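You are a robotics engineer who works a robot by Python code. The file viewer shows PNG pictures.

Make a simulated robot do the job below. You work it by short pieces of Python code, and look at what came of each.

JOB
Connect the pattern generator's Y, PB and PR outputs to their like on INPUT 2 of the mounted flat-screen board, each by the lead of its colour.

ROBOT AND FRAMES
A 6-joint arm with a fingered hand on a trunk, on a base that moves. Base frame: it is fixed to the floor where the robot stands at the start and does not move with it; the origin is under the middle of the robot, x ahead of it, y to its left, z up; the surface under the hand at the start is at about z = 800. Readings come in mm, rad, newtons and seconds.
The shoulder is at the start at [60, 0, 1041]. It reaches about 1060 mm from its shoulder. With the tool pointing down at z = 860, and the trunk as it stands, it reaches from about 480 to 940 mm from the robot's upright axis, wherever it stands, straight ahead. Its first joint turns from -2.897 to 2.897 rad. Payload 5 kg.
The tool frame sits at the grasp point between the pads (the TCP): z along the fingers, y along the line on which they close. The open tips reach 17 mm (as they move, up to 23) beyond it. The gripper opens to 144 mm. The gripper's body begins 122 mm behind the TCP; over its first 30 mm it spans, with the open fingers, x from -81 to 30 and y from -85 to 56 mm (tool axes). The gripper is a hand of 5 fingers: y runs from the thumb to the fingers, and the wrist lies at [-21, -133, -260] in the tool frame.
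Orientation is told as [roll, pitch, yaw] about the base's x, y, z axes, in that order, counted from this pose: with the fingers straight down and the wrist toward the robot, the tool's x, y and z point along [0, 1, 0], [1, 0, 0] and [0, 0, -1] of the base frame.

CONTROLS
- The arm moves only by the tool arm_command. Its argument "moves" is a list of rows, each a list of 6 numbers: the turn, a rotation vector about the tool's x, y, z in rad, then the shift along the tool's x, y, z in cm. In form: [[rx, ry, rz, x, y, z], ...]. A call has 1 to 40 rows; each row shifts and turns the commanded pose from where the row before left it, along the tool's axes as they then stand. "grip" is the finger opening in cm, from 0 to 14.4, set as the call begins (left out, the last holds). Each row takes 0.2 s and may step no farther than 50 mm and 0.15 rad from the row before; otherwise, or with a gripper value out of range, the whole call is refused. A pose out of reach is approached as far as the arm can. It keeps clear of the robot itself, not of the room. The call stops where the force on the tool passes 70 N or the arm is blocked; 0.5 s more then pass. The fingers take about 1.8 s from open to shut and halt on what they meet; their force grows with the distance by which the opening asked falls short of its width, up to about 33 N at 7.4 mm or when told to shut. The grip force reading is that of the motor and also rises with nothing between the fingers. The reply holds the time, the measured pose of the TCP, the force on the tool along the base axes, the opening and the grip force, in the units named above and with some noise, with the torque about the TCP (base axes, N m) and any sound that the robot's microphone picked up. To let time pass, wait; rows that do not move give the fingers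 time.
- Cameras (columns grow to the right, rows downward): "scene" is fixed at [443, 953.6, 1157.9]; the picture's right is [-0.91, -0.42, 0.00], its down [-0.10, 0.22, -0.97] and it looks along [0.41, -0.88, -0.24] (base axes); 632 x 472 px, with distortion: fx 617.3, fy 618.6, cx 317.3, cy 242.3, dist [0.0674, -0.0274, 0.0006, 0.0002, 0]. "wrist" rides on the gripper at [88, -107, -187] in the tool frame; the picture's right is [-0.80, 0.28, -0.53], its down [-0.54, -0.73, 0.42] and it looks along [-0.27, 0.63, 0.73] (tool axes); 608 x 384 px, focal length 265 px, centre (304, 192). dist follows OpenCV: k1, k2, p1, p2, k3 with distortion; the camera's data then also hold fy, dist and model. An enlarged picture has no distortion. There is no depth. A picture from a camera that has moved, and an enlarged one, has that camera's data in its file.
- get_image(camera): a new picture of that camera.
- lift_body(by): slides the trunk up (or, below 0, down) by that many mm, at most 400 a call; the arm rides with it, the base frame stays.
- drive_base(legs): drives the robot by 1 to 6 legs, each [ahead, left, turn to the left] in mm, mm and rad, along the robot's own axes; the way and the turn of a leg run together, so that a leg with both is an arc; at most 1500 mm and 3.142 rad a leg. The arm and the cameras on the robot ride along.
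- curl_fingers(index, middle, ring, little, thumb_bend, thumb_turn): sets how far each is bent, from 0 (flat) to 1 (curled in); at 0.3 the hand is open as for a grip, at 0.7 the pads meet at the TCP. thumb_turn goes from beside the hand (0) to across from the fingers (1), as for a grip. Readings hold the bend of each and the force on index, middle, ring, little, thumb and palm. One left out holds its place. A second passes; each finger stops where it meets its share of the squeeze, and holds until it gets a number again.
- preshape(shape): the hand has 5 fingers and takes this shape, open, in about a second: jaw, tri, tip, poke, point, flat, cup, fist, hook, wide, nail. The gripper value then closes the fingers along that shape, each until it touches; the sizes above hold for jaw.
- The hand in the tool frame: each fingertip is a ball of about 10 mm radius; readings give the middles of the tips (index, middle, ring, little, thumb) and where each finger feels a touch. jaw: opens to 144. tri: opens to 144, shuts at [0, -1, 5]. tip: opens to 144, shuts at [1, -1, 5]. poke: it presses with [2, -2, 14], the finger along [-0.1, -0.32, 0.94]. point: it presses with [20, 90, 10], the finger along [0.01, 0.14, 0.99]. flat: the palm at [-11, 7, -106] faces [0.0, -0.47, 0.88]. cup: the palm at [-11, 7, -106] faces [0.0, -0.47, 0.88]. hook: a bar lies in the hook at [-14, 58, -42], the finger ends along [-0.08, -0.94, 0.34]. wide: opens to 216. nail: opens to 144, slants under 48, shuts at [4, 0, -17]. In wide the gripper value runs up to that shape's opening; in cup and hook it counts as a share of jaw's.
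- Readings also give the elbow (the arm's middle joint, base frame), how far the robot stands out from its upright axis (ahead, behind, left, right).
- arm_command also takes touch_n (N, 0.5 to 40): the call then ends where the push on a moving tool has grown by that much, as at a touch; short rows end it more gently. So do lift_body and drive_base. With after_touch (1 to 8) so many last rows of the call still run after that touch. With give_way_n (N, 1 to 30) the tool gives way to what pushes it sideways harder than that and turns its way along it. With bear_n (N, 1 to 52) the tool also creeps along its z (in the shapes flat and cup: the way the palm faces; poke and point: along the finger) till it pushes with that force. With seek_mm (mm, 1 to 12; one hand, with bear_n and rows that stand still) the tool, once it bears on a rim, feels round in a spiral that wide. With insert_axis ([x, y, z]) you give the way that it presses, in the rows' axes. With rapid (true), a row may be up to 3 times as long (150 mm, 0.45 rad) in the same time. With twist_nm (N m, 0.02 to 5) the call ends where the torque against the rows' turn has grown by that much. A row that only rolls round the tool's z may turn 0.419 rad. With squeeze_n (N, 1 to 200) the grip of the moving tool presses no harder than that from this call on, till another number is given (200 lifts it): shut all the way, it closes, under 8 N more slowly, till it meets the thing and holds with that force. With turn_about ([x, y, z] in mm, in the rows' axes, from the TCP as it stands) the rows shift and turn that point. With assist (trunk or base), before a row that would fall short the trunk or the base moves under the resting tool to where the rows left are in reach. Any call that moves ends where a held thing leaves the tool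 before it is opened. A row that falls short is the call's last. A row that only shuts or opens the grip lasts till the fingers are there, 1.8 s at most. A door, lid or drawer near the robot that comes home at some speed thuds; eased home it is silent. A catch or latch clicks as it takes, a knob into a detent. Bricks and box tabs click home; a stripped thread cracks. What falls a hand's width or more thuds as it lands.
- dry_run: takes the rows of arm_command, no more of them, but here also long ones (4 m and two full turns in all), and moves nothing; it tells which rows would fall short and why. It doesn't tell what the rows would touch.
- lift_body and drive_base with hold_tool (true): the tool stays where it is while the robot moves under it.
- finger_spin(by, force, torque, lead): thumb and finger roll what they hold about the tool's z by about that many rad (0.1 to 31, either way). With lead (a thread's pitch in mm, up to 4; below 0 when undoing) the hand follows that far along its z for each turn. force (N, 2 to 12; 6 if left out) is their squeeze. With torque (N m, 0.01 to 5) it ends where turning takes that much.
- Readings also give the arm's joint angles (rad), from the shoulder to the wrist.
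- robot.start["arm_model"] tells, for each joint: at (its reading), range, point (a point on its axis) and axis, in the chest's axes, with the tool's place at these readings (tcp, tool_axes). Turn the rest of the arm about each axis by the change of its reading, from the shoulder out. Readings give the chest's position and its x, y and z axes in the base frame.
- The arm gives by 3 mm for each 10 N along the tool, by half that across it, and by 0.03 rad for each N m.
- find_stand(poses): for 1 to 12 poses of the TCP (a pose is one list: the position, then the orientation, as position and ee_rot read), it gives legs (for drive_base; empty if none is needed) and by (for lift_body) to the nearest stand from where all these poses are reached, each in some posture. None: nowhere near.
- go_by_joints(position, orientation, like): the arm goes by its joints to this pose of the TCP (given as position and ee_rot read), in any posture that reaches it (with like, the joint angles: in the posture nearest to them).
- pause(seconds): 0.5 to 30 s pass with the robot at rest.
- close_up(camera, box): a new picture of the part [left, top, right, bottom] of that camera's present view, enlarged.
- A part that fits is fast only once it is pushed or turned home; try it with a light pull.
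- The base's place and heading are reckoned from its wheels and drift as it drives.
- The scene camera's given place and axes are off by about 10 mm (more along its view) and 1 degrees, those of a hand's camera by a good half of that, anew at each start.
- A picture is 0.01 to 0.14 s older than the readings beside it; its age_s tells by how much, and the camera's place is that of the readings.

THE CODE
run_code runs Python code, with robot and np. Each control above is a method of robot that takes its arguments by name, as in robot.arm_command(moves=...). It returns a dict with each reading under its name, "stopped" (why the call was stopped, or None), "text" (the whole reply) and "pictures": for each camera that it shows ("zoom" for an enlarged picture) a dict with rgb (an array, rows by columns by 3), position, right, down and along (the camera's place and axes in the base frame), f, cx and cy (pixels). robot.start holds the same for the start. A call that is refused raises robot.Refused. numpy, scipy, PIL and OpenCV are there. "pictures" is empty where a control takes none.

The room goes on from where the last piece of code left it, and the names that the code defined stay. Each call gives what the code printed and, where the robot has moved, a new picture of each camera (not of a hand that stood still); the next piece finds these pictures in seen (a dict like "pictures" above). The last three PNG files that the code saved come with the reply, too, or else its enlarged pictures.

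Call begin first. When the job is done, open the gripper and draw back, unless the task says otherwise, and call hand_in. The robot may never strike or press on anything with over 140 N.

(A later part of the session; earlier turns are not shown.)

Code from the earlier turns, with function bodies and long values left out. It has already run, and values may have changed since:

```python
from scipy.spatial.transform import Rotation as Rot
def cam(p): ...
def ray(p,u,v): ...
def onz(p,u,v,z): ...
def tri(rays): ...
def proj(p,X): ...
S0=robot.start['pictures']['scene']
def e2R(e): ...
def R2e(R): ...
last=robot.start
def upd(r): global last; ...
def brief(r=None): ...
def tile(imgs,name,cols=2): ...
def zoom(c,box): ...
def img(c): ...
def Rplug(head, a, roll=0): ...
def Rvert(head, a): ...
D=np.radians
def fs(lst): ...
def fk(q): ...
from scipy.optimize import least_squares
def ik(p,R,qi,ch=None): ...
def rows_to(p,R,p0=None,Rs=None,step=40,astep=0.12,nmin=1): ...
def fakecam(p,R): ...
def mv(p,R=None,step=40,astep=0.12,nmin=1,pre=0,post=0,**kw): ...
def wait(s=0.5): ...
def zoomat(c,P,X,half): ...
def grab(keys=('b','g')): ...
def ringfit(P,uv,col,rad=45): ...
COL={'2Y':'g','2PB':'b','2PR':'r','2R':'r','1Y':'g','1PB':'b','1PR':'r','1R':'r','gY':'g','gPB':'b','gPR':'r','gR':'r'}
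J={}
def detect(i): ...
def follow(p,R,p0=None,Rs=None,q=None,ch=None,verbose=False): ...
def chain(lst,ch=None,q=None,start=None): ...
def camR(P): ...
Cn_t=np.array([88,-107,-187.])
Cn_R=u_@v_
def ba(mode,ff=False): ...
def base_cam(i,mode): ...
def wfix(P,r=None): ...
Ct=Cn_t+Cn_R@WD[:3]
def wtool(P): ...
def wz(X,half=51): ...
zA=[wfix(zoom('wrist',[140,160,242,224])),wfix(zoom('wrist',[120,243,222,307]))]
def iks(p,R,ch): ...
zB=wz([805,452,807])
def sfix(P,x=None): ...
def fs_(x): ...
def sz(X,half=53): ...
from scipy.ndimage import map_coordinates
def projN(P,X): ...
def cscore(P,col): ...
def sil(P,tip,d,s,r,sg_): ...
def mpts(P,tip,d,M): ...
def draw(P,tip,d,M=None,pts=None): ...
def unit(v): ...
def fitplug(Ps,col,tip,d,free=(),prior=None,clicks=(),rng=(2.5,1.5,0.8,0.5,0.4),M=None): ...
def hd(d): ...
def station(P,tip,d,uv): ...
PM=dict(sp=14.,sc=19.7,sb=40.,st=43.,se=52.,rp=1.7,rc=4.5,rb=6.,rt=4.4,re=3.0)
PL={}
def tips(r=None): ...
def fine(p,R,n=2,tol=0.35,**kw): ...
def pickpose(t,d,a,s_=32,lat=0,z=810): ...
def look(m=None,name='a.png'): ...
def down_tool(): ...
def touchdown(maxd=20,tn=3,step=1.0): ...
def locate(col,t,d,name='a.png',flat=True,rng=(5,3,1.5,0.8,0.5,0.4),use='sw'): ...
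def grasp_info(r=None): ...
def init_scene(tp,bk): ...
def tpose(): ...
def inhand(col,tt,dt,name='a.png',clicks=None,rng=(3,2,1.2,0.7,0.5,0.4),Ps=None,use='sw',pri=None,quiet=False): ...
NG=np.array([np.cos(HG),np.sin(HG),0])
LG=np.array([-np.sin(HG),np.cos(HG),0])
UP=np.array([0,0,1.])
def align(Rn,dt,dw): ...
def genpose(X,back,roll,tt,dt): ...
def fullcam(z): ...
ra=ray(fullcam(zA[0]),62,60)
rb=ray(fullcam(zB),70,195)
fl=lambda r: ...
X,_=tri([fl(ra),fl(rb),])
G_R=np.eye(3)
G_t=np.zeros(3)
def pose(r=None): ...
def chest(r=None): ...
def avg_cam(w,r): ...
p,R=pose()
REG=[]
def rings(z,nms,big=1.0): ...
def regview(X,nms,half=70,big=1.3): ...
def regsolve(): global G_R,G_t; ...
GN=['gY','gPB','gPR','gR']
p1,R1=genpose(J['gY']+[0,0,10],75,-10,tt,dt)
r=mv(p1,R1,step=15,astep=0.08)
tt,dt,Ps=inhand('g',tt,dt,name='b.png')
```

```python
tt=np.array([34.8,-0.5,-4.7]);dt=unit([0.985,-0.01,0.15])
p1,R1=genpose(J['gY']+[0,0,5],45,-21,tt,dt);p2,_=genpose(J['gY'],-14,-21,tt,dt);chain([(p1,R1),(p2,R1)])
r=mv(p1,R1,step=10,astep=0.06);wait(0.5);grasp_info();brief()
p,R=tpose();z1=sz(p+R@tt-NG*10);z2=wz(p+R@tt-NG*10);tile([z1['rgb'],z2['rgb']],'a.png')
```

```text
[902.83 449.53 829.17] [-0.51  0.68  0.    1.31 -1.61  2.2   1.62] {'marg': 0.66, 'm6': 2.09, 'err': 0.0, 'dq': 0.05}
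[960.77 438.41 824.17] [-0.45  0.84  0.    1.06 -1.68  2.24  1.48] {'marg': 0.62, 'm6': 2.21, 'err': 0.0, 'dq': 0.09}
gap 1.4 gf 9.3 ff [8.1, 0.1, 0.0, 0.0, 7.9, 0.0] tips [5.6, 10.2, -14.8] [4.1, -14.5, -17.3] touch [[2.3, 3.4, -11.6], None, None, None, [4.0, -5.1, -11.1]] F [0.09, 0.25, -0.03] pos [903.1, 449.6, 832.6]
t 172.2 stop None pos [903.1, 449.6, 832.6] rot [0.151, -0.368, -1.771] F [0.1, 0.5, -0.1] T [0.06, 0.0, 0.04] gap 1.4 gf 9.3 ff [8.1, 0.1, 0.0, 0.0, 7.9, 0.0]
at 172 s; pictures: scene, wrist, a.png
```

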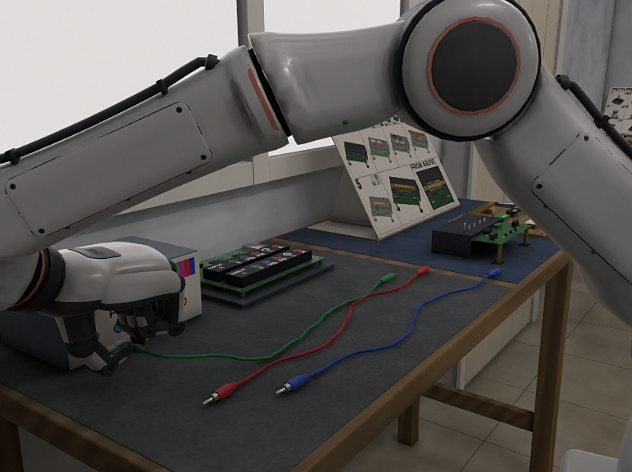

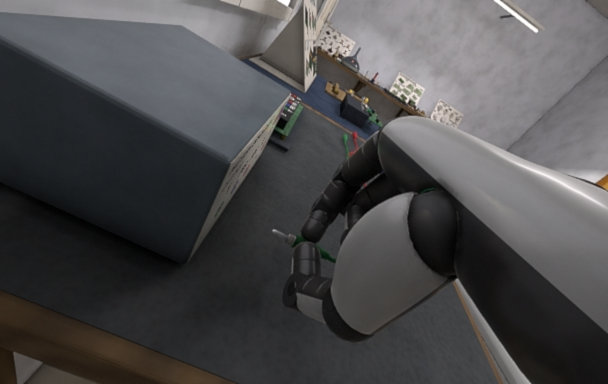

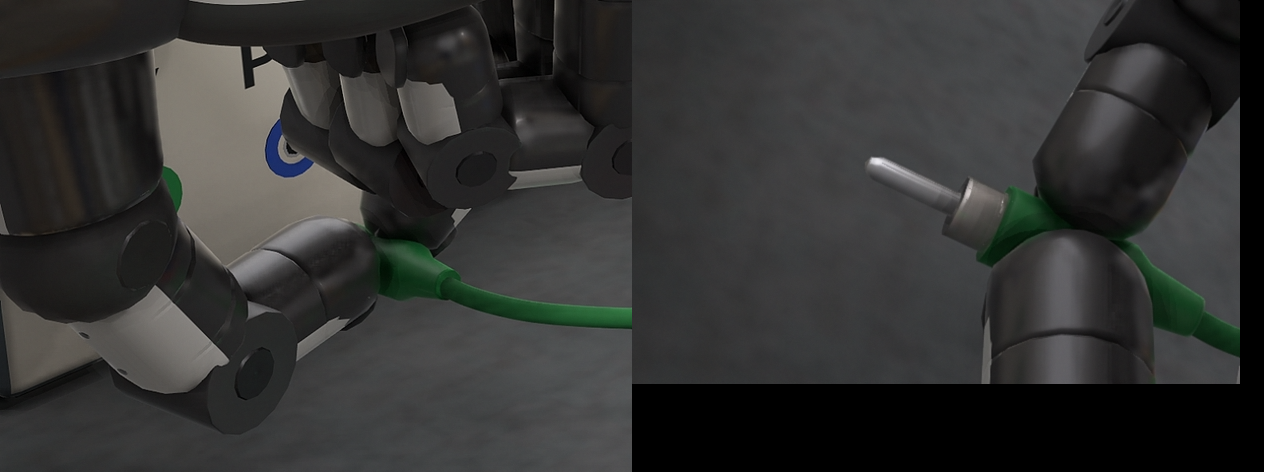

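```python
def from_clicks(cl):
    # cl: list of (P, s, uv); solve tip,d
    p,R=tpose()
    def f(x):
        d=unit(x[3:6]);o=[]
        for P,s_,uv in cl:
            X=x[:3]-d*s_;o+=list((projN(P,X)[0]-uv)/P['f']*((X-P['position'])@P['along']))
        return np.r_[o,(np.linalg.norm(x[3:6])-1)*10,(x[:3]-(p+R@tt))*0.02,(d-R@dt)*0.5]
    s=least_squares(f,np.r_[p+R@tt,R@dt]);d=unit(s.x[3:6]);print('click res',s.fun[:2*len(cl)]);return R.T@(s.x[:3]-p),R.T@d
tt,dt=from_clicks([(z2,0,(868-632,161)),(z2,52,(1197-632,316)),(z1,52,(451,284)),(z1,40,(400,269))]);print(tt,dt)
tt,dt,Ps=inhand('g',tt,dt,name='b.png',Ps=[z1,z2],clicks=[(1,0,(868-632,161)),(0,52,(451,284))],rng=(1,0.7,0.5,0.4))
```

```text
click res [ 0.28  0.27 -0.39  0.04 -0.63 -0.08  0.67 -0.24]
[36.24 -3.77 -9.27] [ 0.99 -0.07  0.08]
world [935.92 446.48 838.25] [-12.99  -3.24] tool [34.56 -0.29 -2.65] [ 0.98 -0.01  0.21] a 12.1 [19, 22]
at 172 s; pictures: b.png
```

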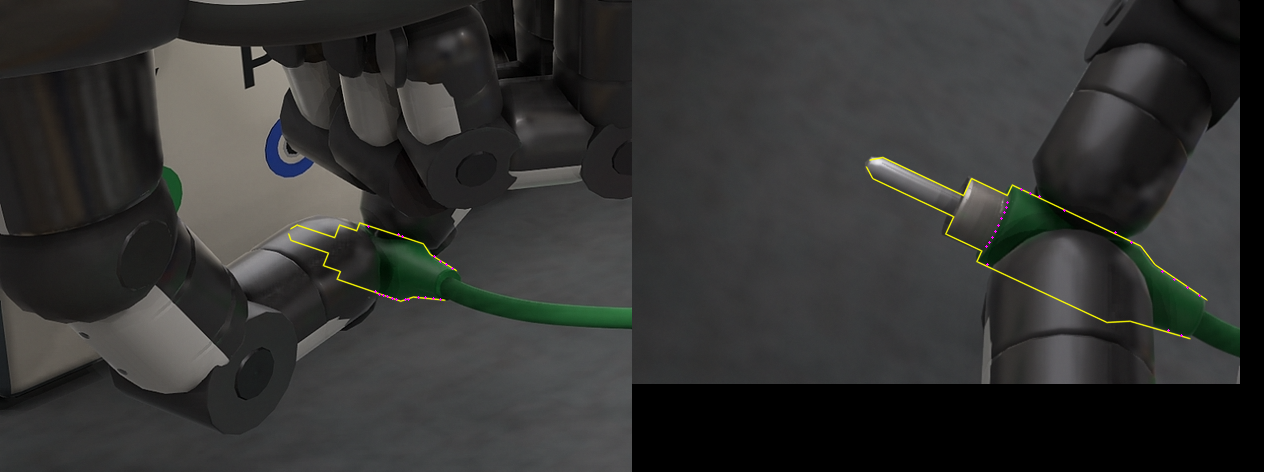

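```python
pA,RA=pose()
c=pA+RA@(tt-33*dt);Ry=Rot.from_rotvec([0,0,D(15)]).as_matrix()
r=mv(c+Ry@(pA-c)+LG*10,Ry@RA,step=10,astep=0.05);wait(0.5)
tt3,dt3,Ps=inhand('g',tt,dt,name='b.png',rng=(1.5,1,0.7,0.5,0.4))
```

```text
world [938.82 464.39 837.65] [ 3.49 -3.4 ] tool [34.44 -1.35 -3.25] [ 0.98 -0.03  0.2 ] a 11.8 [18, 17]
at 174 s; pictures: scene, wrist, b.png
```

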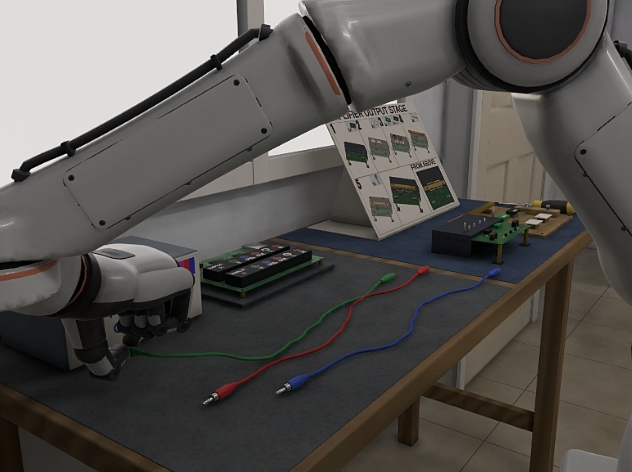

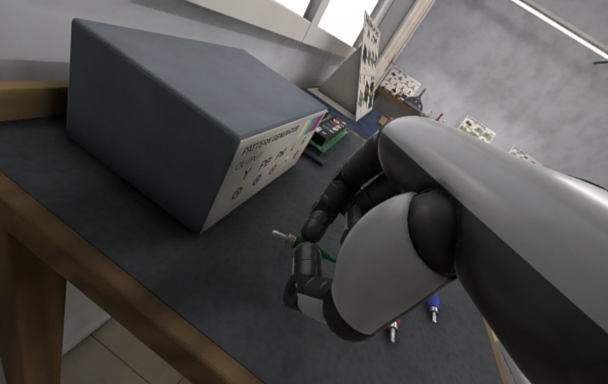

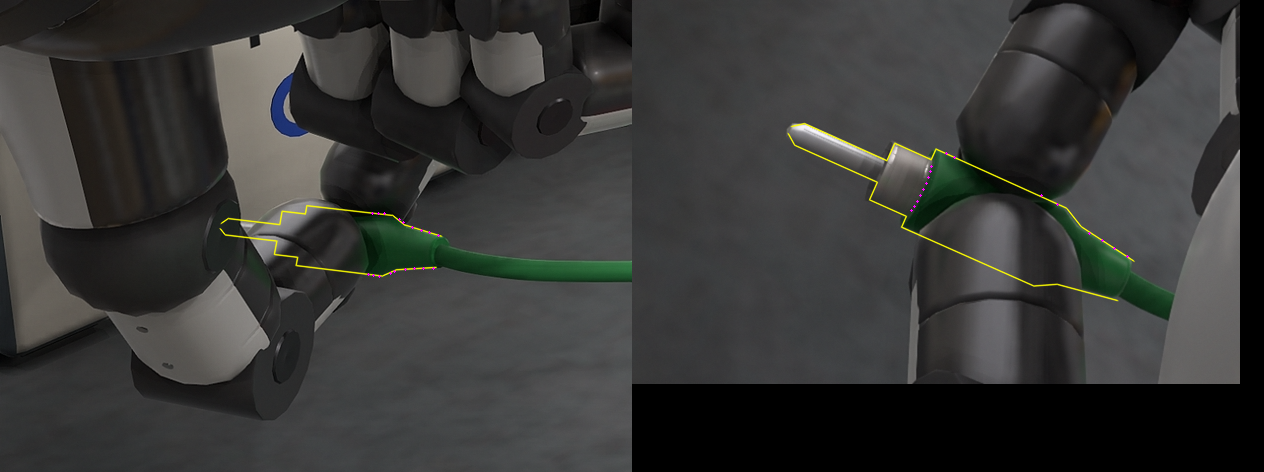

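```python
z=regview(J['gPB'],GN,60);regsolve()
tt=(tt+tt3)/2;dt=unit(dt+dt3)
p1,R1=genpose(J['gY'],25,-18,tt,dt);r=mv(p1,R1,step=8,astep=0.05)
p1,R1=genpose(J['gY'],7,-18,tt,dt);r=mv(p1,R1,step=3,touch_n=3);wait(0.5);brief()
tt4,dt4,Ps=inhand('g',tt,dt,name='b.png',rng=(1.5,1,0.7,0.5,0.4))
def generr(X,tt,dt):
    p,R=tpose();t=p+R@tt-X;d=R@dt;print('tip rel: ahead %.2f left %.2f up %.2f | dir left %.1f up %.1f deg'%(t@NG,t@LG,t[2],np.degrees(d@LG),np.degrees(d[2])));return t
generr(J['gY'],tt,dt);generr(J['gY'],tt4,dt4)
```

```text
seen [('gY', array([-0.3, -0.8])), ('gPB', array([-0.1, -0.6])), ('gPR', array([-0.2, -0. ])), ('gR', array([-0.2,  1. ]))]
G [-1.27 -0.56 -0.4 ] -0.31 rms 0.39
t 178.2 stop None pos [942.2, 442.1, 824.3] rot [0.217, -0.313, -1.776] F [-0.9, -0.8, -0.5] T [-0.01, -0.01, -0.01] gap 0.8 gf 9.1 ff [7.8, 0.1, 0.0, 0.0, 7.9, 0.1]
world [962.82 413.39 807.74] [-9.78 -0.33] tool [21.79 17.24 27.89] [ 0.98 -0.04  0.21] a 12.0 [3, 17]
tip rel: ahead -6.63 left -0.71 up 0.09 | dir left -0.2 up 0.2 deg
tip rel: ahead -12.97 left -27.88 up -25.60 | dir left 1.1 up -0.3 deg
at 178 s; pictures: scene, wrist, b.png
```

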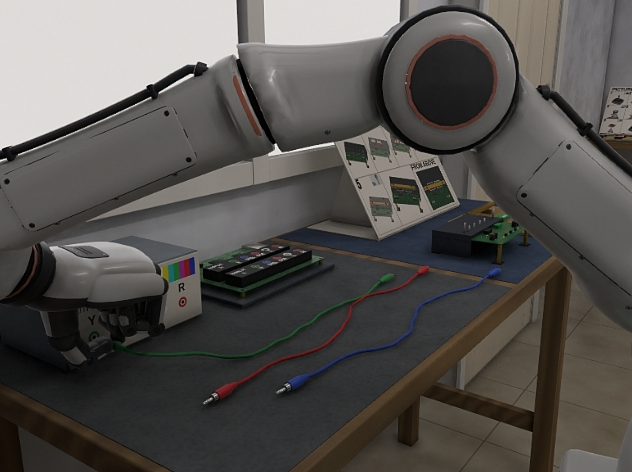

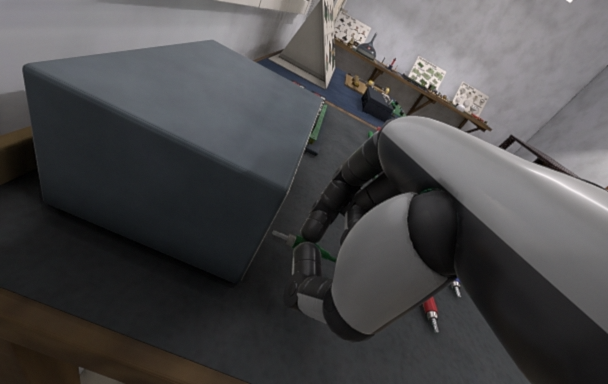

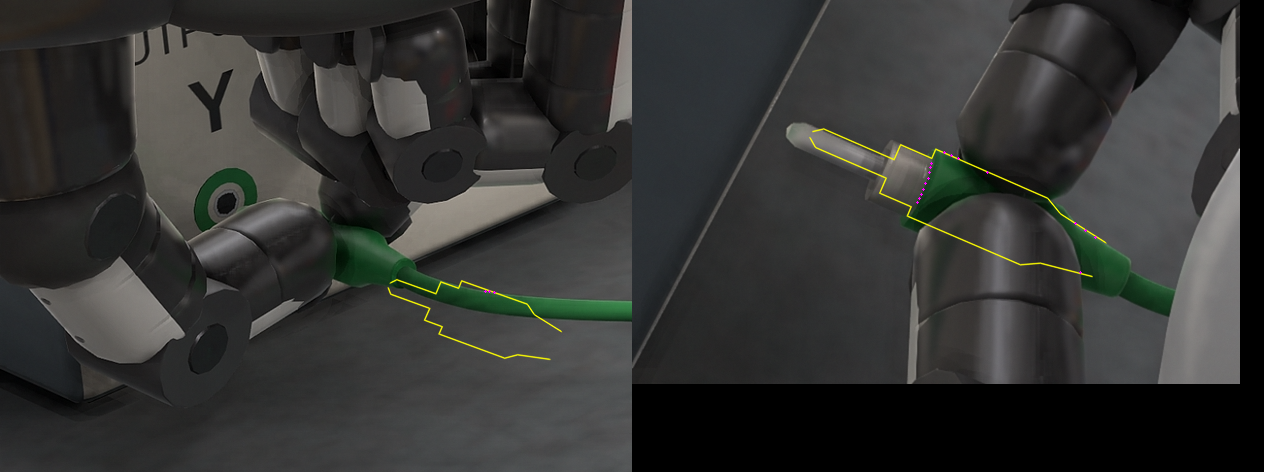

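```python
import inspect
ST=np.array((list(np.linspace(21,38.5,14))+[44.4,46.4,48.5,50.6]+[41,42])*2+[19.6]*9)
def fitplug(Ps,col,tip,d,free=(),prior=None,clicks=(),rng=(2.5,1.5,0.8,0.5,0.4),M=None):
    M=dict(M or PM);SC=[cscore(P,col) for P in Ps];tip=np.array(tip,float);d=unit(d)
    for w_ in rng:
        E=[]
        for P,sc in zip(Ps,SC):
            P['front']=bool((P['position']-tip+d*M['sc'])@d>0)
            A_,B_=mpts(P,tip,d,M);ua,ub=projN(P,A_),projN(P,B_)
            k=P['f']/((tip-d*30-P['position'])@P['along'])
            n=ub-ua;n/=np.linalg.norm(n,axis=1)[:,None];ts=np.arange(-w_*k-2,w_*k+2,0.25)
            lev=np.percentile(sc[sc>0.15],50) if (sc>0.15).sum()>20 else 1
            for j in range(len(ua)):
                if ST[j]<P.get('smin',0) or P.get('skip',(0,0))[0]<ST[j]<P.get('skip',(0,0))[1]: continue
                c=ua[j]+ts[:,None]*n[j]
                if c.min()<1 or c[:,0].max()>sc.shape[1]-1 or c[:,1].max()>sc.shape[0]-1: continue
                v=map_coordinates(sc,[c[:,1]-.5,c[:,0]-.5],order=1)
                th=lev*0.42;ix=np.where((v[:-1]>=th)&(v[1:]<th))[0]
                if len(ix)==0: continue
                i=ix[np.argmin(np.abs(ts[ix]))];E.append((P,j,c[i],n[j],k))
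        e1=unit(np.cross(d,[.3,.5,.8]));e2=np.cross(d,e1);c0=tip-d*30
        def un(x):
            dd=unit(d+x[3]*e1+x[4]*e2);return c0+x[:3]+dd*30,dd
        fsc=max(1,w_*2)
        def f(x):
            t_,dd=un(x);U={id(P):projN(P,mpts(P,t_,dd,M)[0]) for P in Ps}
            o=np.array([(U[id(P)][j]-c)@n/k/0.12 for P,j,c,n,k in E])
            o=list(np.sign(o)*fsc*np.sqrt(np.log1p((o/fsc)**2)))
            for P,s_,uv in clicks:
                X=t_-dd*s_;o+=list((projN(P,X)[0]-uv)/P['f']*((X-P['position'])@P['along'])/0.12)
            if prior: o+=list(prior(t_,dd))
            return np.r_[o,x[:3]/5,x[3:5]/0.3]
        s=least_squares(f,np.zeros(5))
        tip,d=un(s.x)
    inl=np.abs(s.fun[:len(E)])<1.3
    ims=[draw(P,tip,d,M,[e[2] for e,o in zip(E,inl) if e[0] is P and o]) for P in Ps]
    return tip,d,M,ims,[int(sum(o for e,o in zip(E,inl) if e[0] is P)) for P in Ps]
Ps[0]['smin']=36
tt4,dt4,Ps=inhand('g',tt,dt,name='b.png',Ps=Ps,rng=(1.5,1,0.7,0.5,0.4),pri=(1.0,0.03),clicks=[(1,0,(788-632,128))])
generr(J['gY'],tt4,dt4)
```

```text
world [974.52 439.98 834.33] [-9.04  1.83] tool [34.87 -1.65 -4.11] [ 0.98 -0.04  0.17] a 9.7 [7, 22]
tip rel: ahead -6.49 left 0.45 up 0.99 | dir left 1.8 up 1.8 deg
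at 178 s; pictures: b.png
```

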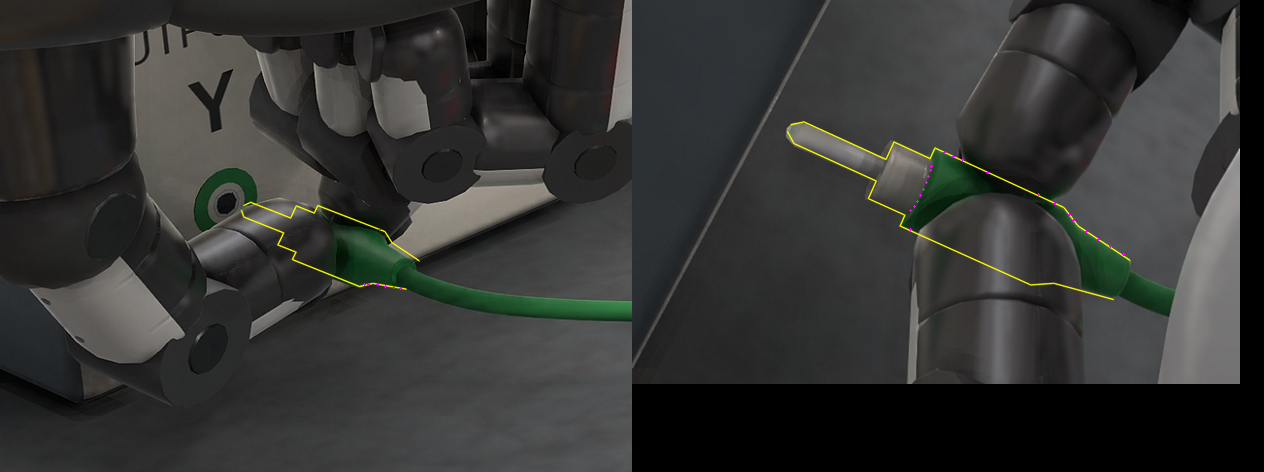

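```python
def push(v,dist,tn=3,step=0.7,**kw):
    p,R=pose();r=upd(robot.arm_command(moves=rows_to(p+np.array(v)*dist,R,step=step),touch_n=tn,**kw));return r
def FG(r=None):
    r=r or last;F=G_R@np.array(r.get('mean force',r['wrist_force']));return np.array([F@NG,F@LG,F[2]])
r=push(NG,13,3);print(r['stopped']);wait(0.5);generr(J['gY'],tt,dt);print(FG());grasp_info()
z1=sz(J['gY']-NG*15);z2=wz(J['gY']-NG*15);tile([z1['rgb'],z2['rgb']],'a.png')
```

```text
stopped in row 18: the force on the tool changed by as much as was asked; the commanded pose now lies on the row's line, as far along as the tool got
tip rel: ahead 4.21 left 0.22 up 0.36 | dir left -0.4 up 0.1 deg
[ 0.61 -1.51  0.84]
gap 0.7 gf 8.5 ff [9.2, 0.0, 0.0, 0.0, 8.0, 0.0] tips [5.6, 10.2, -14.8] [3.1, -14.1, -17.5] touch [[2.9, 3.2, -10.6], None, None, None, [0.8, -6.4, -11.4]] F [0.32, -1.6, 0.84] pos [953.2, 440.3, 824.9]
at 183 s; pictures: scene, wrist, a.png
```

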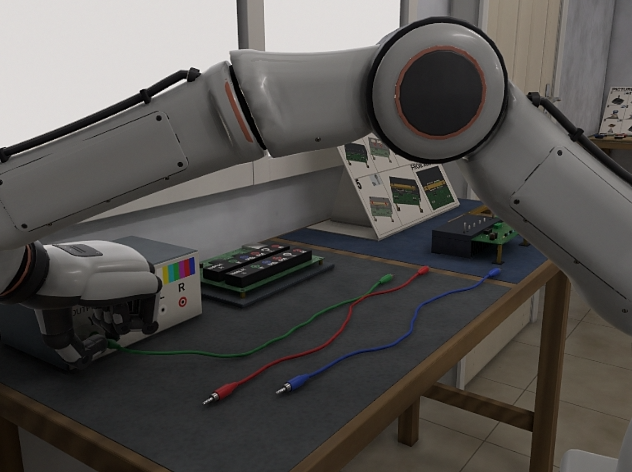

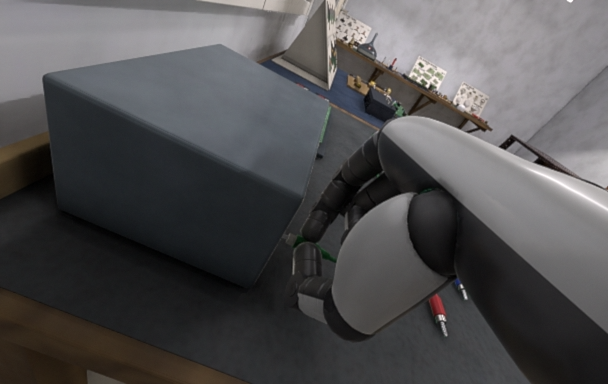

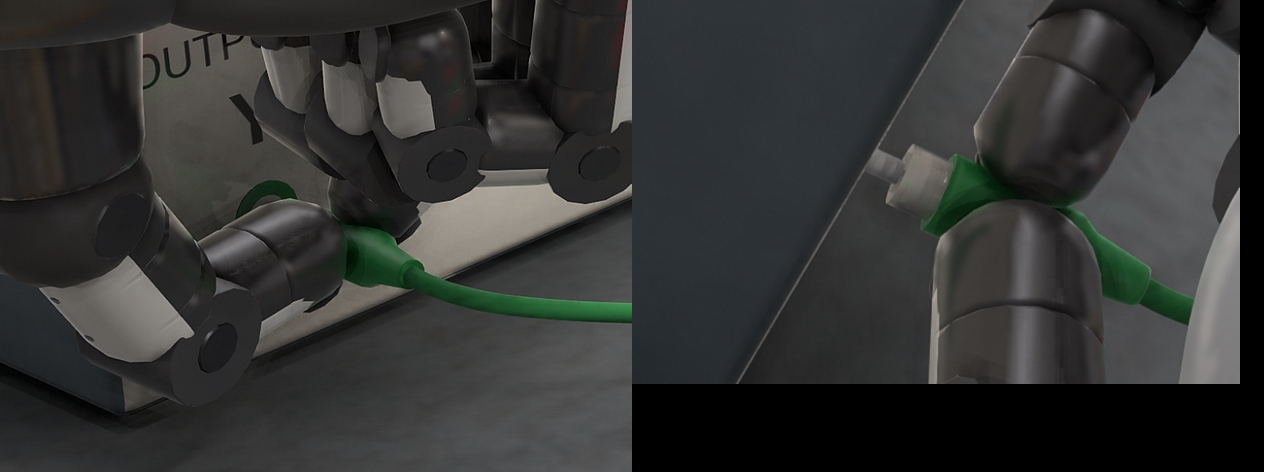

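```python
p,R=pose();r=upd(robot.arm_command(moves=rows_to(p-LG*0.6+UP*0.3+NG*0.5,R)+[[0]*6]*2));print(FG())
for i in range(3):
    r=push(NG,3.0,6,step=0.6);print(r['stopped']);wait(0.5);generr(J['gY'],tt,dt);print(FG());grasp_info()
    if r['stopped']: break
z1=sz(J['gY']-NG*15);z2=wz(J['gY']-NG*15);tile([z1['rgb'],z2['rgb']],'a.png')
```

```text
[-1.13 -0.27  0.3 ]
None
tip rel: ahead 6.71 left -0.43 up 0.75 | dir left -0.3 up 0.2 deg
[-1.97 -0.45  0.29]
gap 0.9 gf 10.2 ff [15.5, 0.1, 0.1, 0.1, 14.4, 0.1] tips [5.6, 10.2, -14.8] [3.3, -13.4, -18.0] touch [[2.0, 3.1, -10.3], None, None, None, [-0.6, -6.0, -8.7]] F [-2.02, -0.08, 0.29] pos [955.5, 439.6, 826.1]
None
tip rel: ahead 8.28 left -1.24 up 0.20 | dir left -0.4 up 0.2 deg
[-6.1  -1.77  0.41]
gap 0.2 gf 20.0 ff [19.3, 0.1, 0.0, 0.1, 17.2, 0.0] tips [6.3, 9.8, -15.7] [2.4, -12.5, -18.5] touch [[2.4, 3.3, -10.2], None, None, None, [0.3, -4.8, -9.1]] F [-6.32, -0.62, 0.41] pos [957.4, 439.2, 824.0]
None
tip rel: ahead 10.63 left -0.54 up 0.26 | dir left -0.4 up 0.3 deg
[-9.97 -1.46  0.66]
gap 0.2 gf 19.9 ff [19.0, 0.0, 0.1, 0.1, 17.6, 0.0] tips [6.3, 9.8, -15.7] [1.9, -13.0, -18.5] touch [[2.9, 3.7, -10.1], None, None, None, [-0.2, -4.7, -10.2]] F [-10.07, 0.39, 0.66] pos [959.6, 439.6, 825.1]
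at 189 s; pictures: scene, wrist, a.png
```

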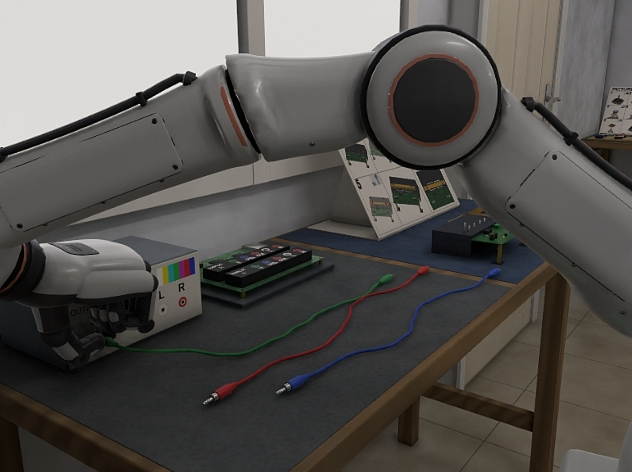

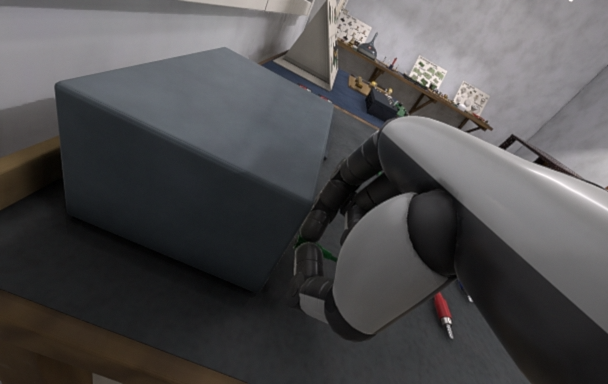

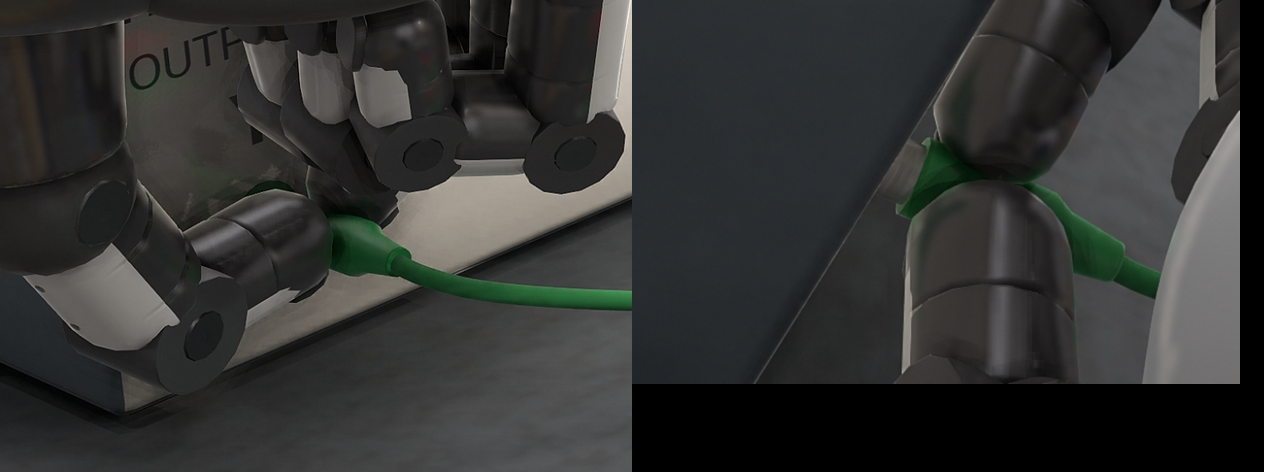

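```python
def depth(col,X,ax,guess,use='sw',smin=0,name='b.png',Ps=None,rng=(2,1.5,1,0.7,0.5)):
    t=X+ax*guess
    if Ps is None:
        Ps=[]
        if 's' in use: Ps.append(sz(t-ax*28));Ps[-1]['smin']=smin
        if 'w' in use: Ps.append(wz(t-ax*28))
    def pr(t_,dd):
        e=t_-dd*10-X;return np.r_[(e-(e@ax)*ax)/0.7,(dd-ax)/0.04]
    t,d,M,ims,n=fitplug(Ps,col,t,ax,prior=pr,rng=rng);e=t-X
    print('depth %.2f'%(e@ax),'off',e-(e@ax)*ax,'tilt %.1f'%np.degrees(np.arccos(min(1,d@ax))),n)
    if name: tile(ims,name)
    return t,d
def genshift():
    z=sz(J['gR']+LG*20);return [(n,((uv-proj(z,J[n]))/z['f']*((J[n]-z['position'])@z['along'])).round(2)) for n,uv in rings(z,GN)]
t,d=depth('g',J['gY'],NG,9.5,smin=36);print(genshift())
```

```text
depth 8.79 off [-0.05 -0.24  0.41] tilt 1.7 [4, 22]
[('gR', array([-0.28,  0.58]))]
at 189 s; pictures: b.png
```

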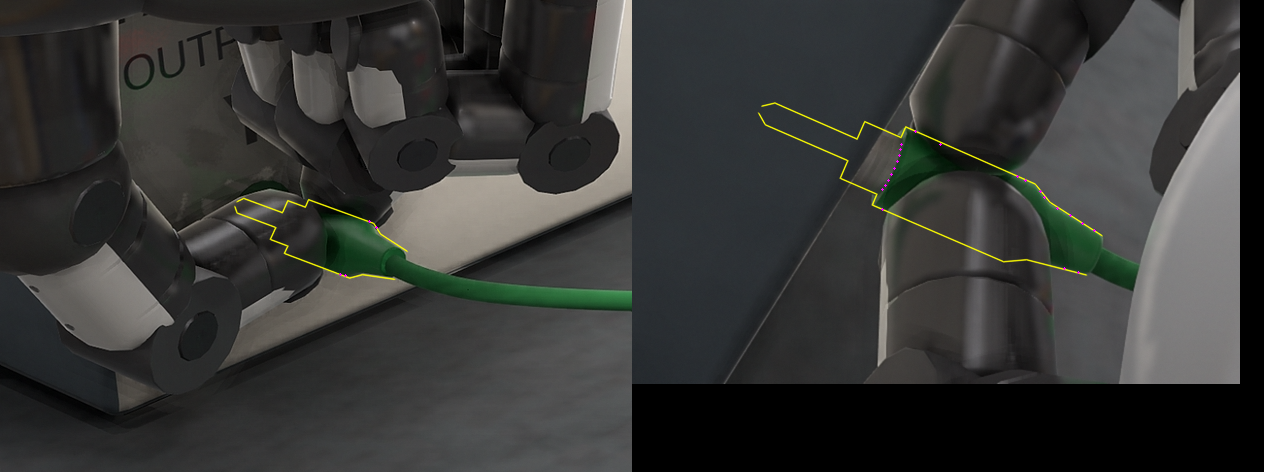

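```python
dep=8.8
for i in range(5):
    r=push(NG,1.5,6,step=0.5);print(r['stopped'],r.get('sound'));wait(0.5);e=generr(J['gY'],tt,dt);print(FG());grasp_info()
    t,d=depth('g',J['gY'],NG,dep+0.8,use='w',name=None);dep=(t-J['gY'])@NG;print(genshift())
    if r['stopped'] or FG()[0]<-17: break
print(r['text'])
t,d=depth('g',J['gY'],NG,dep,smin=36)
```

```text
None None
tip rel: ahead 12.37 left -0.66 up 0.48 | dir left -0.4 up 0.2 deg
[-8.9  -0.24  0.61]
gap 0.2 gf 20.4 ff [17.7, 0.0, 0.0, 0.0, 17.6, 0.0] tips [6.3, 9.8, -15.7] [1.9, -13.0, -18.5] touch [[3.8, 3.6, -10.7], None, None, None, [3.1, -6.4, -10.2]] F [-8.79, 1.39, 0.61] pos [961.6, 438.5, 825.1]
depth 10.25 off [-0.06 -0.3   0.41] tilt 2.2 [22]
[('gR', array([-0.29,  0.58]))]
None None
tip rel: ahead 14.63 left -0.13 up 0.88 | dir left -0.4 up 0.1 deg
[-8.36 -1.02  0.35]
gap 0.3 gf 20.1 ff [17.9, 0.0, 0.0, 0.1, 17.3, 0.0] tips [6.3, 9.8, -15.7] [4.1, -12.8, -18.1] touch [[4.8, 3.4, -8.7], None, None, None, [3.0, -6.1, -9.5]] F [-8.41, 0.53, 0.35] pos [963.6, 439.0, 825.0]
depth 12.39 off [0.01 0.03 0.29] tilt 2.4 [19]
[('gR', array([-0.29,  0.58]))]
None None
tip rel: ahead 14.39 left -1.26 up 1.35 | dir left -0.4 up 0.2 deg
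[-9.93 -1.37  0.41]
gap 0.3 gf 20.4 ff [18.3, 0.0, 0.0, 0.1, 17.6, 0.1] tips [6.3, 9.8, -15.7] [4.1, -12.8, -18.1] touch [[5.4, 3.2, -10.3], None, None, None, [3.4, -6.1, -10.5]] F [-10.01, 0.47, 0.41] pos [964.2, 437.7, 825.2]
depth 10.38 off [-0.01 -0.07  0.02] tilt 3.1 [11]
[('gR', array([-0.3 ,  0.58]))]
None None
tip rel: ahead 14.71 left -1.28 up 1.29 | dir left -0.4 up 0.2 deg
[-14.27  -1.29   0.9 ]
gap 0.3 gf 20.2 ff [18.7, 0.1, 0.0, 0.0, 17.6, 0.1] tips [6.3, 9.8, -15.7] [2.5, -12.9, -18.1] touch [[4.6, 2.5, -10.1], None, None, None, [2.6, -6.1, -9.9]] F [-14.26, 1.35, 0.9] pos [964.5, 437.7, 825.1]
depth 9.82 off [ 0.05  0.28 -0.49] tilt 3.9 [13]
[('gR', array([-0.3 ,  0.58]))]
None None
tip rel: ahead 16.87 left -0.27 up 0.92 | dir left -0.4 up 0.2 deg
[-16.14  -0.45   0.59]
gap 0.3 gf 20.1 ff [20.4, 0.0, 0.0, 0.1, 19.3, 0.1] tips [5.1, 10.3, -14.8] [2.5, -12.9, -18.1] touch [[2.3, 2.9, -10.0], None, None, None, [0.5, -5.0, -9.1]] F [-15.95, 2.52, 0.59] pos [965.1, 438.3, 825.4]
depth 9.31 off [ 0.07  0.37 -0.44] tilt 2.8 [11]
[('gR', array([-0.32,  0.58]))]
time_s: 196.6
position: [965.0, 438.3, 825.4]
ee_rot: [0.217, -0.312, -1.779]
wrist_force: [-16.2, 1.6, 1.6]
torque: [-0.01, -0.17, 0.06]
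finger_gap: 0.3
grip_force: 20.5
shape: nail
bend: [0.75, 1.0, 1.0, 1.0, 0.55, 1.0]
finger forces: [20.3, 0.1, 0.1, 0.0, 19.3, 0.0]
fingertips: [[5.1, 10.3, -14.8], [-12.1, -3.1, -84.0], [-36.3, -6.3, -93.7], [-53.1, -7.6, -100.9], [2.5, -12.9, -18.1]]
touch: [[2.5, 3.6, -10.1], -, -, -, [0.9, -4.6, -9.3]]
joint angles: [-0.443, 0.785, 0.0, 1.127, -1.592, 2.124, 1.621]
elbow: [572.0, 482.3, 1124.1]
joints allow a turn about the tool's z of: [0.524, -1.92]
trunk travel left (down, up): [-310.0, 280.0]
robot x, y, heading: [258.8, 363.4, -0.002]
stands out: [803.0, 319.0, 345.0, 319.0]
chest position: [259.7, 365.6, 900.8]
chest axes: [[1.0, -0.0055, -0.0004], [0.0055, 1.0, -0.0013], [0.0004, 0.0012, 1.0]]
depth 9.23 off [0.05 0.27 0.01] tilt 3.9 [3, 11]
at 197 s; pictures: scene, wrist, b.png
```

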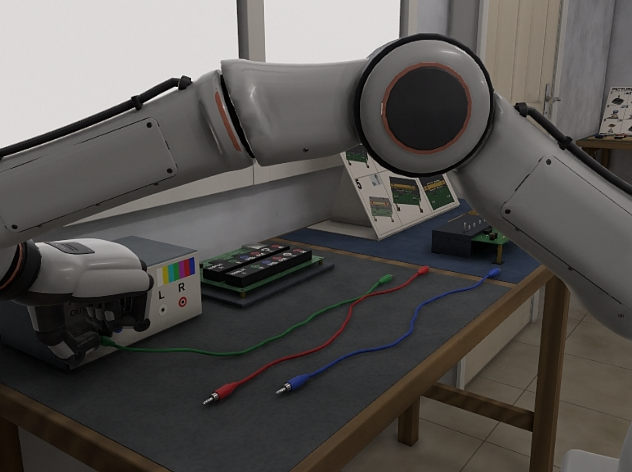

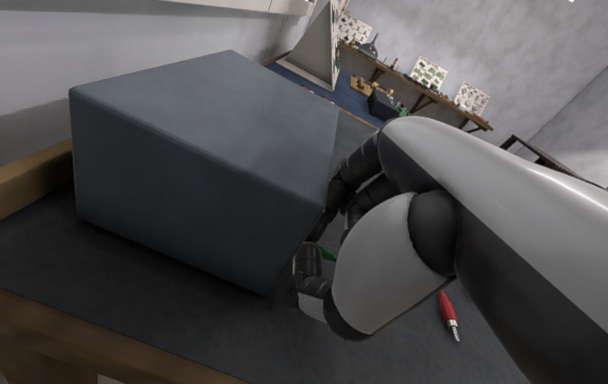

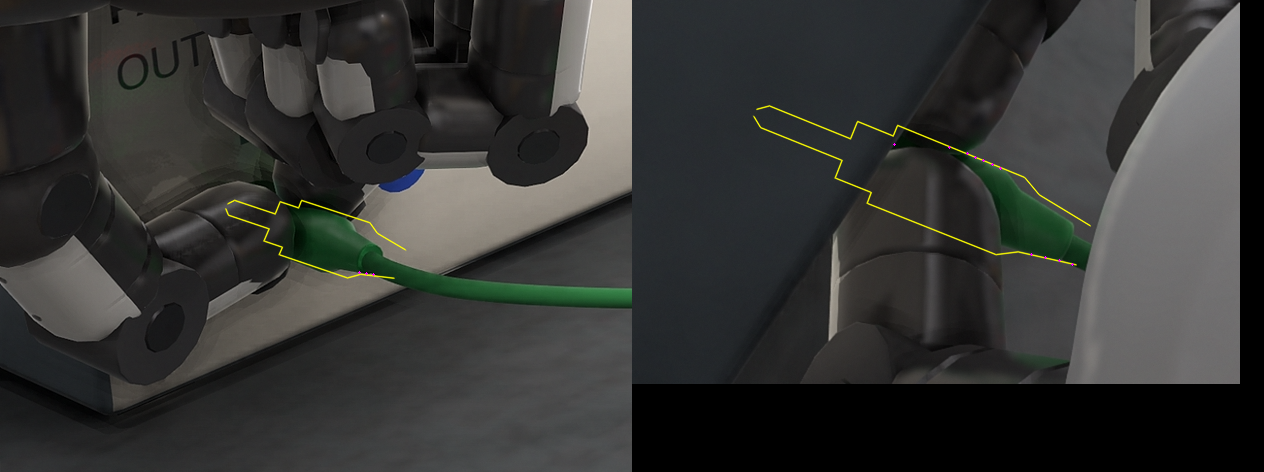

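```python
p,R=pose();r=upd(robot.arm_command(moves=rows_to(p-NG*3.2,R,step=1)+[[0]*6]*2));print(FG())
r=upd(robot.arm_command(moves=[[0]*6]*4,grip=2.4));grasp_info()
p,R=pose();r=mv(p-R[:,2]*30-NG*6,R,step=5,touch_n=5);brief()
p,R=pose();r=mv(p+UP*40-NG*80-LG*60,Rplug(D(20),D(20)),step=20);wait(0.5)
t,d=depth('g',J['gY'],NG,13.5)
```

```text
[-7.45  0.54 -1.33]
gap 24.5 gf 0.0 ff [0.1, 0.0, 0.1, 0.0, 0.1, 0.1] tips [3.2, 23.0, -15.0] [4.4, -23.9, -17.7] touch None F [-0.56, -0.38, 0.22] pos [965.4, 438.6, 825.3]
t 203.4 stop None pos [958.8, 449.3, 852.7] rot [0.216, -0.313, -1.777] F [-0.9, -0.2, 0.1] T [0.04, -0.01, -0.01] gap 24.5 gf 0.1 ff [0.0, 0.1, 0.0, 0.0, 0.0, 0.1]
depth 14.16 off [-0.11 -0.6  -0.58] tilt 0.6 [32, 47]
at 206 s; pictures: scene, wrist, b.png
```

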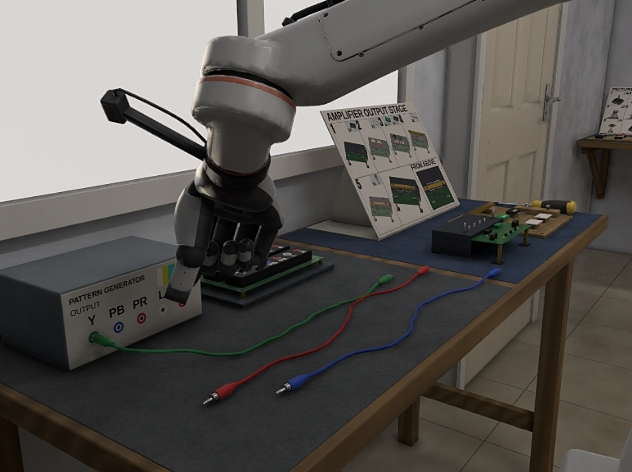

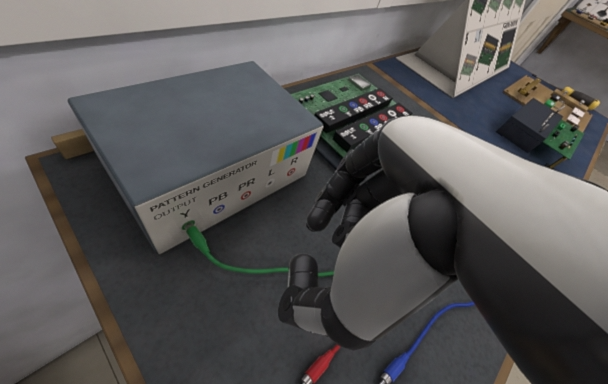

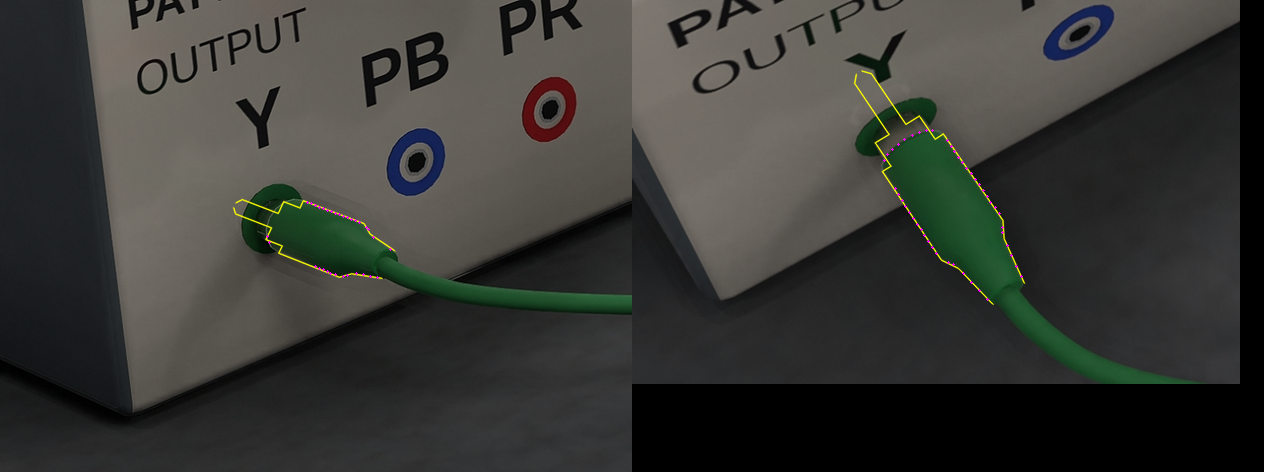

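```python
zb1=sfix(zoom('scene',[345,240,451,319]));zb2=sfix(zoom('scene',[430,235,536,314]))
tile([zb1['rgb'],zb2['rgb']],'a.png')
S=sfix(S0)
for nm,uv in {'sign front L':(380,240),'sign front R':(459,205),'sink L':(432,253),'sink R':(471,258),'foot':(497,264)}.items(): print(nm,onz(S,*uv,800))
```

```text
sign front L [ 844.61 -240.54  800.  ]
sign front R [ 767.46 -654.26  800.  ]
sink L [ 719.57 -189.41  800.  ]
sink R [ 643.47 -186.05  800.  ]
foot [ 592.58 -167.12  800.  ]
at 206 s; pictures: a.png
```

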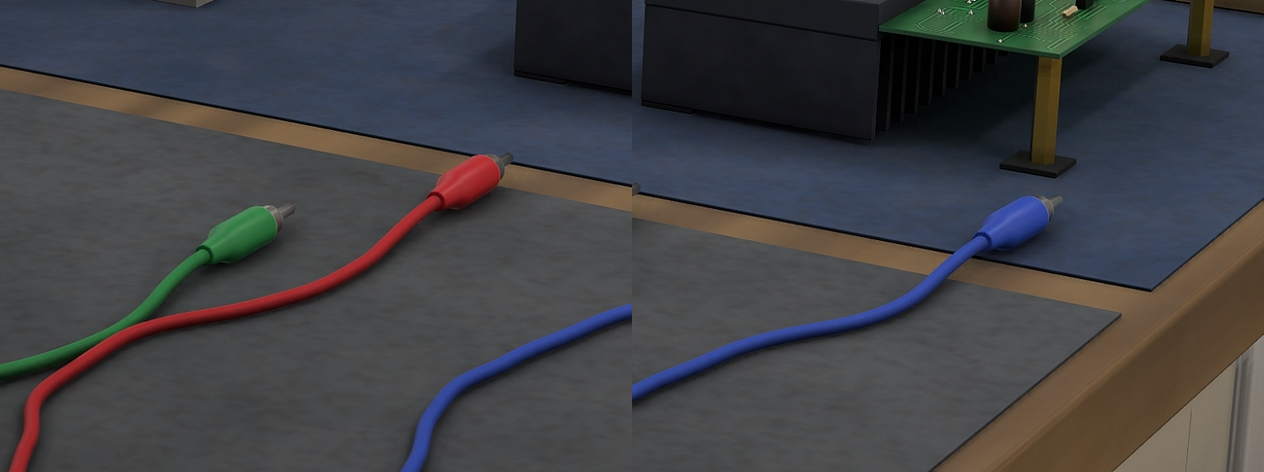

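```python
zb1['smin']=0
def fit1(P,col,tp,bk):
    A_,B_=onz(P,*tp,805.9),onz(P,*bk,805.9)
    t,d,M,ims,n=fitplug([P],col,A_,unit(A_-B_),prior=lambda t_,dd:[(t_[2]-805.9)/0.1,dd[2]/0.003],clicks=[(P,0,np.array(tp,float)),(P,52,np.array(bk,float))]);print(col,t,hd(d),n);return t,d
PL['gB']=fit1(zb1,'g',(293,208),(206,254));PL['rB']=fit1(zb1,'r',(511,156),(437,201));PL['bB']=fit1(zb2,'b',(1060-632,199),(984-632,241))
GP=np.array([3.5,-1,-11.])
def vertpose(X,h,a,above):
    R=Rvert(D(h),D(a));return X+UP*(above+32)-R@GP,R
key={c:pickpose(*PL[c],D(20),33,0,812) for c in ('gB','rB','bB')}
key['Y']=vertpose(J['2Y'],27,18,-14);key['PR']=vertpose(J['2PR'],27,18,-14)
for k,(p,R) in key.items(): print(k,'wrist',p+R@[-21,-133,-260],'cam',p+R@Ct)
for bx,by,dz in [(210,100,0),(210,100,100),(190,0,0),(190,0,100),(190,0,-100),(175,-100,0),(220,180,0)]:
    ch=(np.array([bx,by,1041+dz]),np.eye(3));print(bx,by,dz)
    for k,(p,R) in key.items(): print('   ',k,*[q[[0,1,3,4,5,6]] for q in iks(p,R,ch)])
```

```text
g [741.57 -15.25 805.88] [-99.89  -0.48] [33]
r [695.68 -87.26 805.91] [-99.43  -0.1 ] [14]
b [ 578.32 -125.43  805.89] [-105.14   -0.25] [3]
gB wrist [ 895.91   99.22 1032.34] cam [ 846.13  -21.13 1003.37]
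rB wrist [ 849.11   28.43 1032.34] cam [ 800.28  -92.31 1003.37]
bB wrist [ 742.49  -25.57 1032.34] cam [ 681.9  -140.86 1003.37]
Y wrist [835.94 -99.28 958.58] cam [852.8  -58.83 832.56]
PR wrist [ 825.45 -154.27  958.1 ] cam [ 842.31 -113.83  832.08]
210 100 0
    gB [ 0.    0.81  1.44 -0.8   1.95  2.85] [ 0.    0.81  1.44 -2.67 -1.95  0.98]
    rB [ 0.12  0.7   1.62 -0.82  1.82  2.84] [ 0.12  0.71  1.62 -2.82 -1.82  0.84]
    bB [ 0.26  0.51  1.97 -0.76  1.61  2.95] [ 0.26  0.51  1.97 -2.94 -1.61  0.76]
    Y [0.34 0.88 1.53 1.   1.58 2.05] [ 0.34  0.88  1.53 -1.21 -1.58 -0.15]
    PR [0.43 0.9  1.49 0.9  1.66 2.03] [ 0.43  0.9   1.49 -1.24 -1.66 -0.1 ]
210 100 100
    gB [ 0.    0.99  1.4  -0.71  1.76  2.97] [ 0.    0.99  1.4  -2.76 -1.76  0.92]
    rB [ 0.12  0.9   1.58 -0.74  1.62  2.96] [ 0.12  0.9   1.58 -2.91 -1.62  0.79]
    bB [ 0.26  0.73  1.93 -0.69  1.39  3.09] [ 0.26  0.73  1.93 -3.04 -1.39  0.73]
    Y [0.34 1.09 1.44 1.03 1.57 1.94] [ 0.34  1.09  1.44 -1.18 -1.57 -0.28]
    PR [0.43 1.11 1.39 0.93 1.64 1.93] [ 0.43  1.11  1.39 -1.23 -1.64 -0.23]
190 0 0
    gB [-0.15  0.88  1.31 -0.76  2.06  2.91] [-0.15  0.88  1.31 -2.51 -2.06  1.16]
    rB [-0.05  0.74  1.55 -0.75  1.89  2.92] [-0.05  0.74  1.55 -2.68 -1.89  0.99]
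    bB [ 0.05  0.52  1.96 -0.64  1.66  3.05] [ 0.05  0.52  1.96 -2.79 -1.66  0.91]
    Y [0.17 0.86 1.56 1.19 1.44 2.1 ] [ 0.17  0.86  1.56 -1.13 -1.44 -0.22]
    PR [0.26 0.87 1.55 1.08 1.51 2.07] [ 0.26  0.87  1.55 -1.17 -1.51 -0.18]
190 0 100
    gB [-0.15  1.05  1.26 -0.66  1.87  3.02] [-0.15  1.05  1.26 -2.61 -1.87  1.07]
    rB [-0.05  0.93  1.51 -0.66  1.69  3.03] [-0.05  0.93  1.51 -2.77 -1.69  0.92]
    bB [ 0.05  0.74  1.92 -0.56  1.42 -3.11] [ 0.05  0.74  1.91 -2.88 -1.42  0.85]
    Y [0.17 1.08 1.46 1.23 1.44 1.97] [ 0.17  1.08  1.46 -1.09 -1.44 -0.34]
    PR [0.26 1.08 1.46 1.12 1.51 1.95] [ 0.26  1.08  1.46 -1.14 -1.51 -0.31]
190 0 -100
    gB [-0.15  0.74  1.28 -0.93  2.33  2.73] [-0.15  0.74  1.28 -2.35 -2.33  1.31]
    rB [-0.05  0.59  1.53 -0.89  2.15  2.76] [-0.05  0.59  1.53 -2.54 -2.15  1.11]
    bB [ 0.05  0.33  1.93 -0.77  1.94  2.89] [ 0.05  0.33  1.93 -2.65 -1.94  1.01]
    Y [0.17 0.68 1.58 1.13 1.44 2.27] [ 0.17  0.68  1.58 -1.19 -1.44 -0.05]
    PR [0.26 0.69 1.57 1.03 1.53 2.23] [ 0.26  0.69  1.57 -1.22 -1.53 -0.02]
175 -100 0
    gB [-0.29  0.99  1.11 -0.76  2.21  2.94] [-0.29  0.99  1.11 -2.33 -2.21  1.36]
    rB [-0.21  0.81  1.43 -0.69  1.98  2.99] [-0.21  0.81  1.43 -2.53 -1.98  1.15]
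    bB [-0.15  0.56  1.89 -0.53  1.71 -3.13] [-0.15  0.56  1.89 -2.63 -1.71  1.05]
    Y [-0.    0.88  1.53  1.36  1.29  2.16] [-0.    0.88  1.53 -1.06 -1.29 -0.26]
    PR [0.09 0.86 1.56 1.27 1.37 2.12] [ 0.09  0.86  1.56 -1.1  -1.37 -0.25]
220 180 0
    gB [ 0.13  0.79  1.46 -0.87  1.91  2.78] [ 0.13  0.79  1.46 -2.78 -1.91  0.87]
    rB [ 0.26  0.72  1.6  -0.89  1.79  2.75] [ 0.26  0.72  1.6  -2.92 -1.79  0.73]
    bB [ 0.42  0.54  1.91 -0.86  1.6   2.85] [ 0.42  0.54  1.91 -3.05 -1.6   0.66]
    Y [0.47 0.93 1.44 0.85 1.7  2.04] [ 0.47  0.93  1.44 -1.25 -1.7  -0.07]
    PR [0.55 0.97 1.35 0.75 1.79 2.02] [ 0.55  0.97  1.35 -1.28 -1.79 -0.  ]
at 206 s; pictures: none, as the robot has not moved
```

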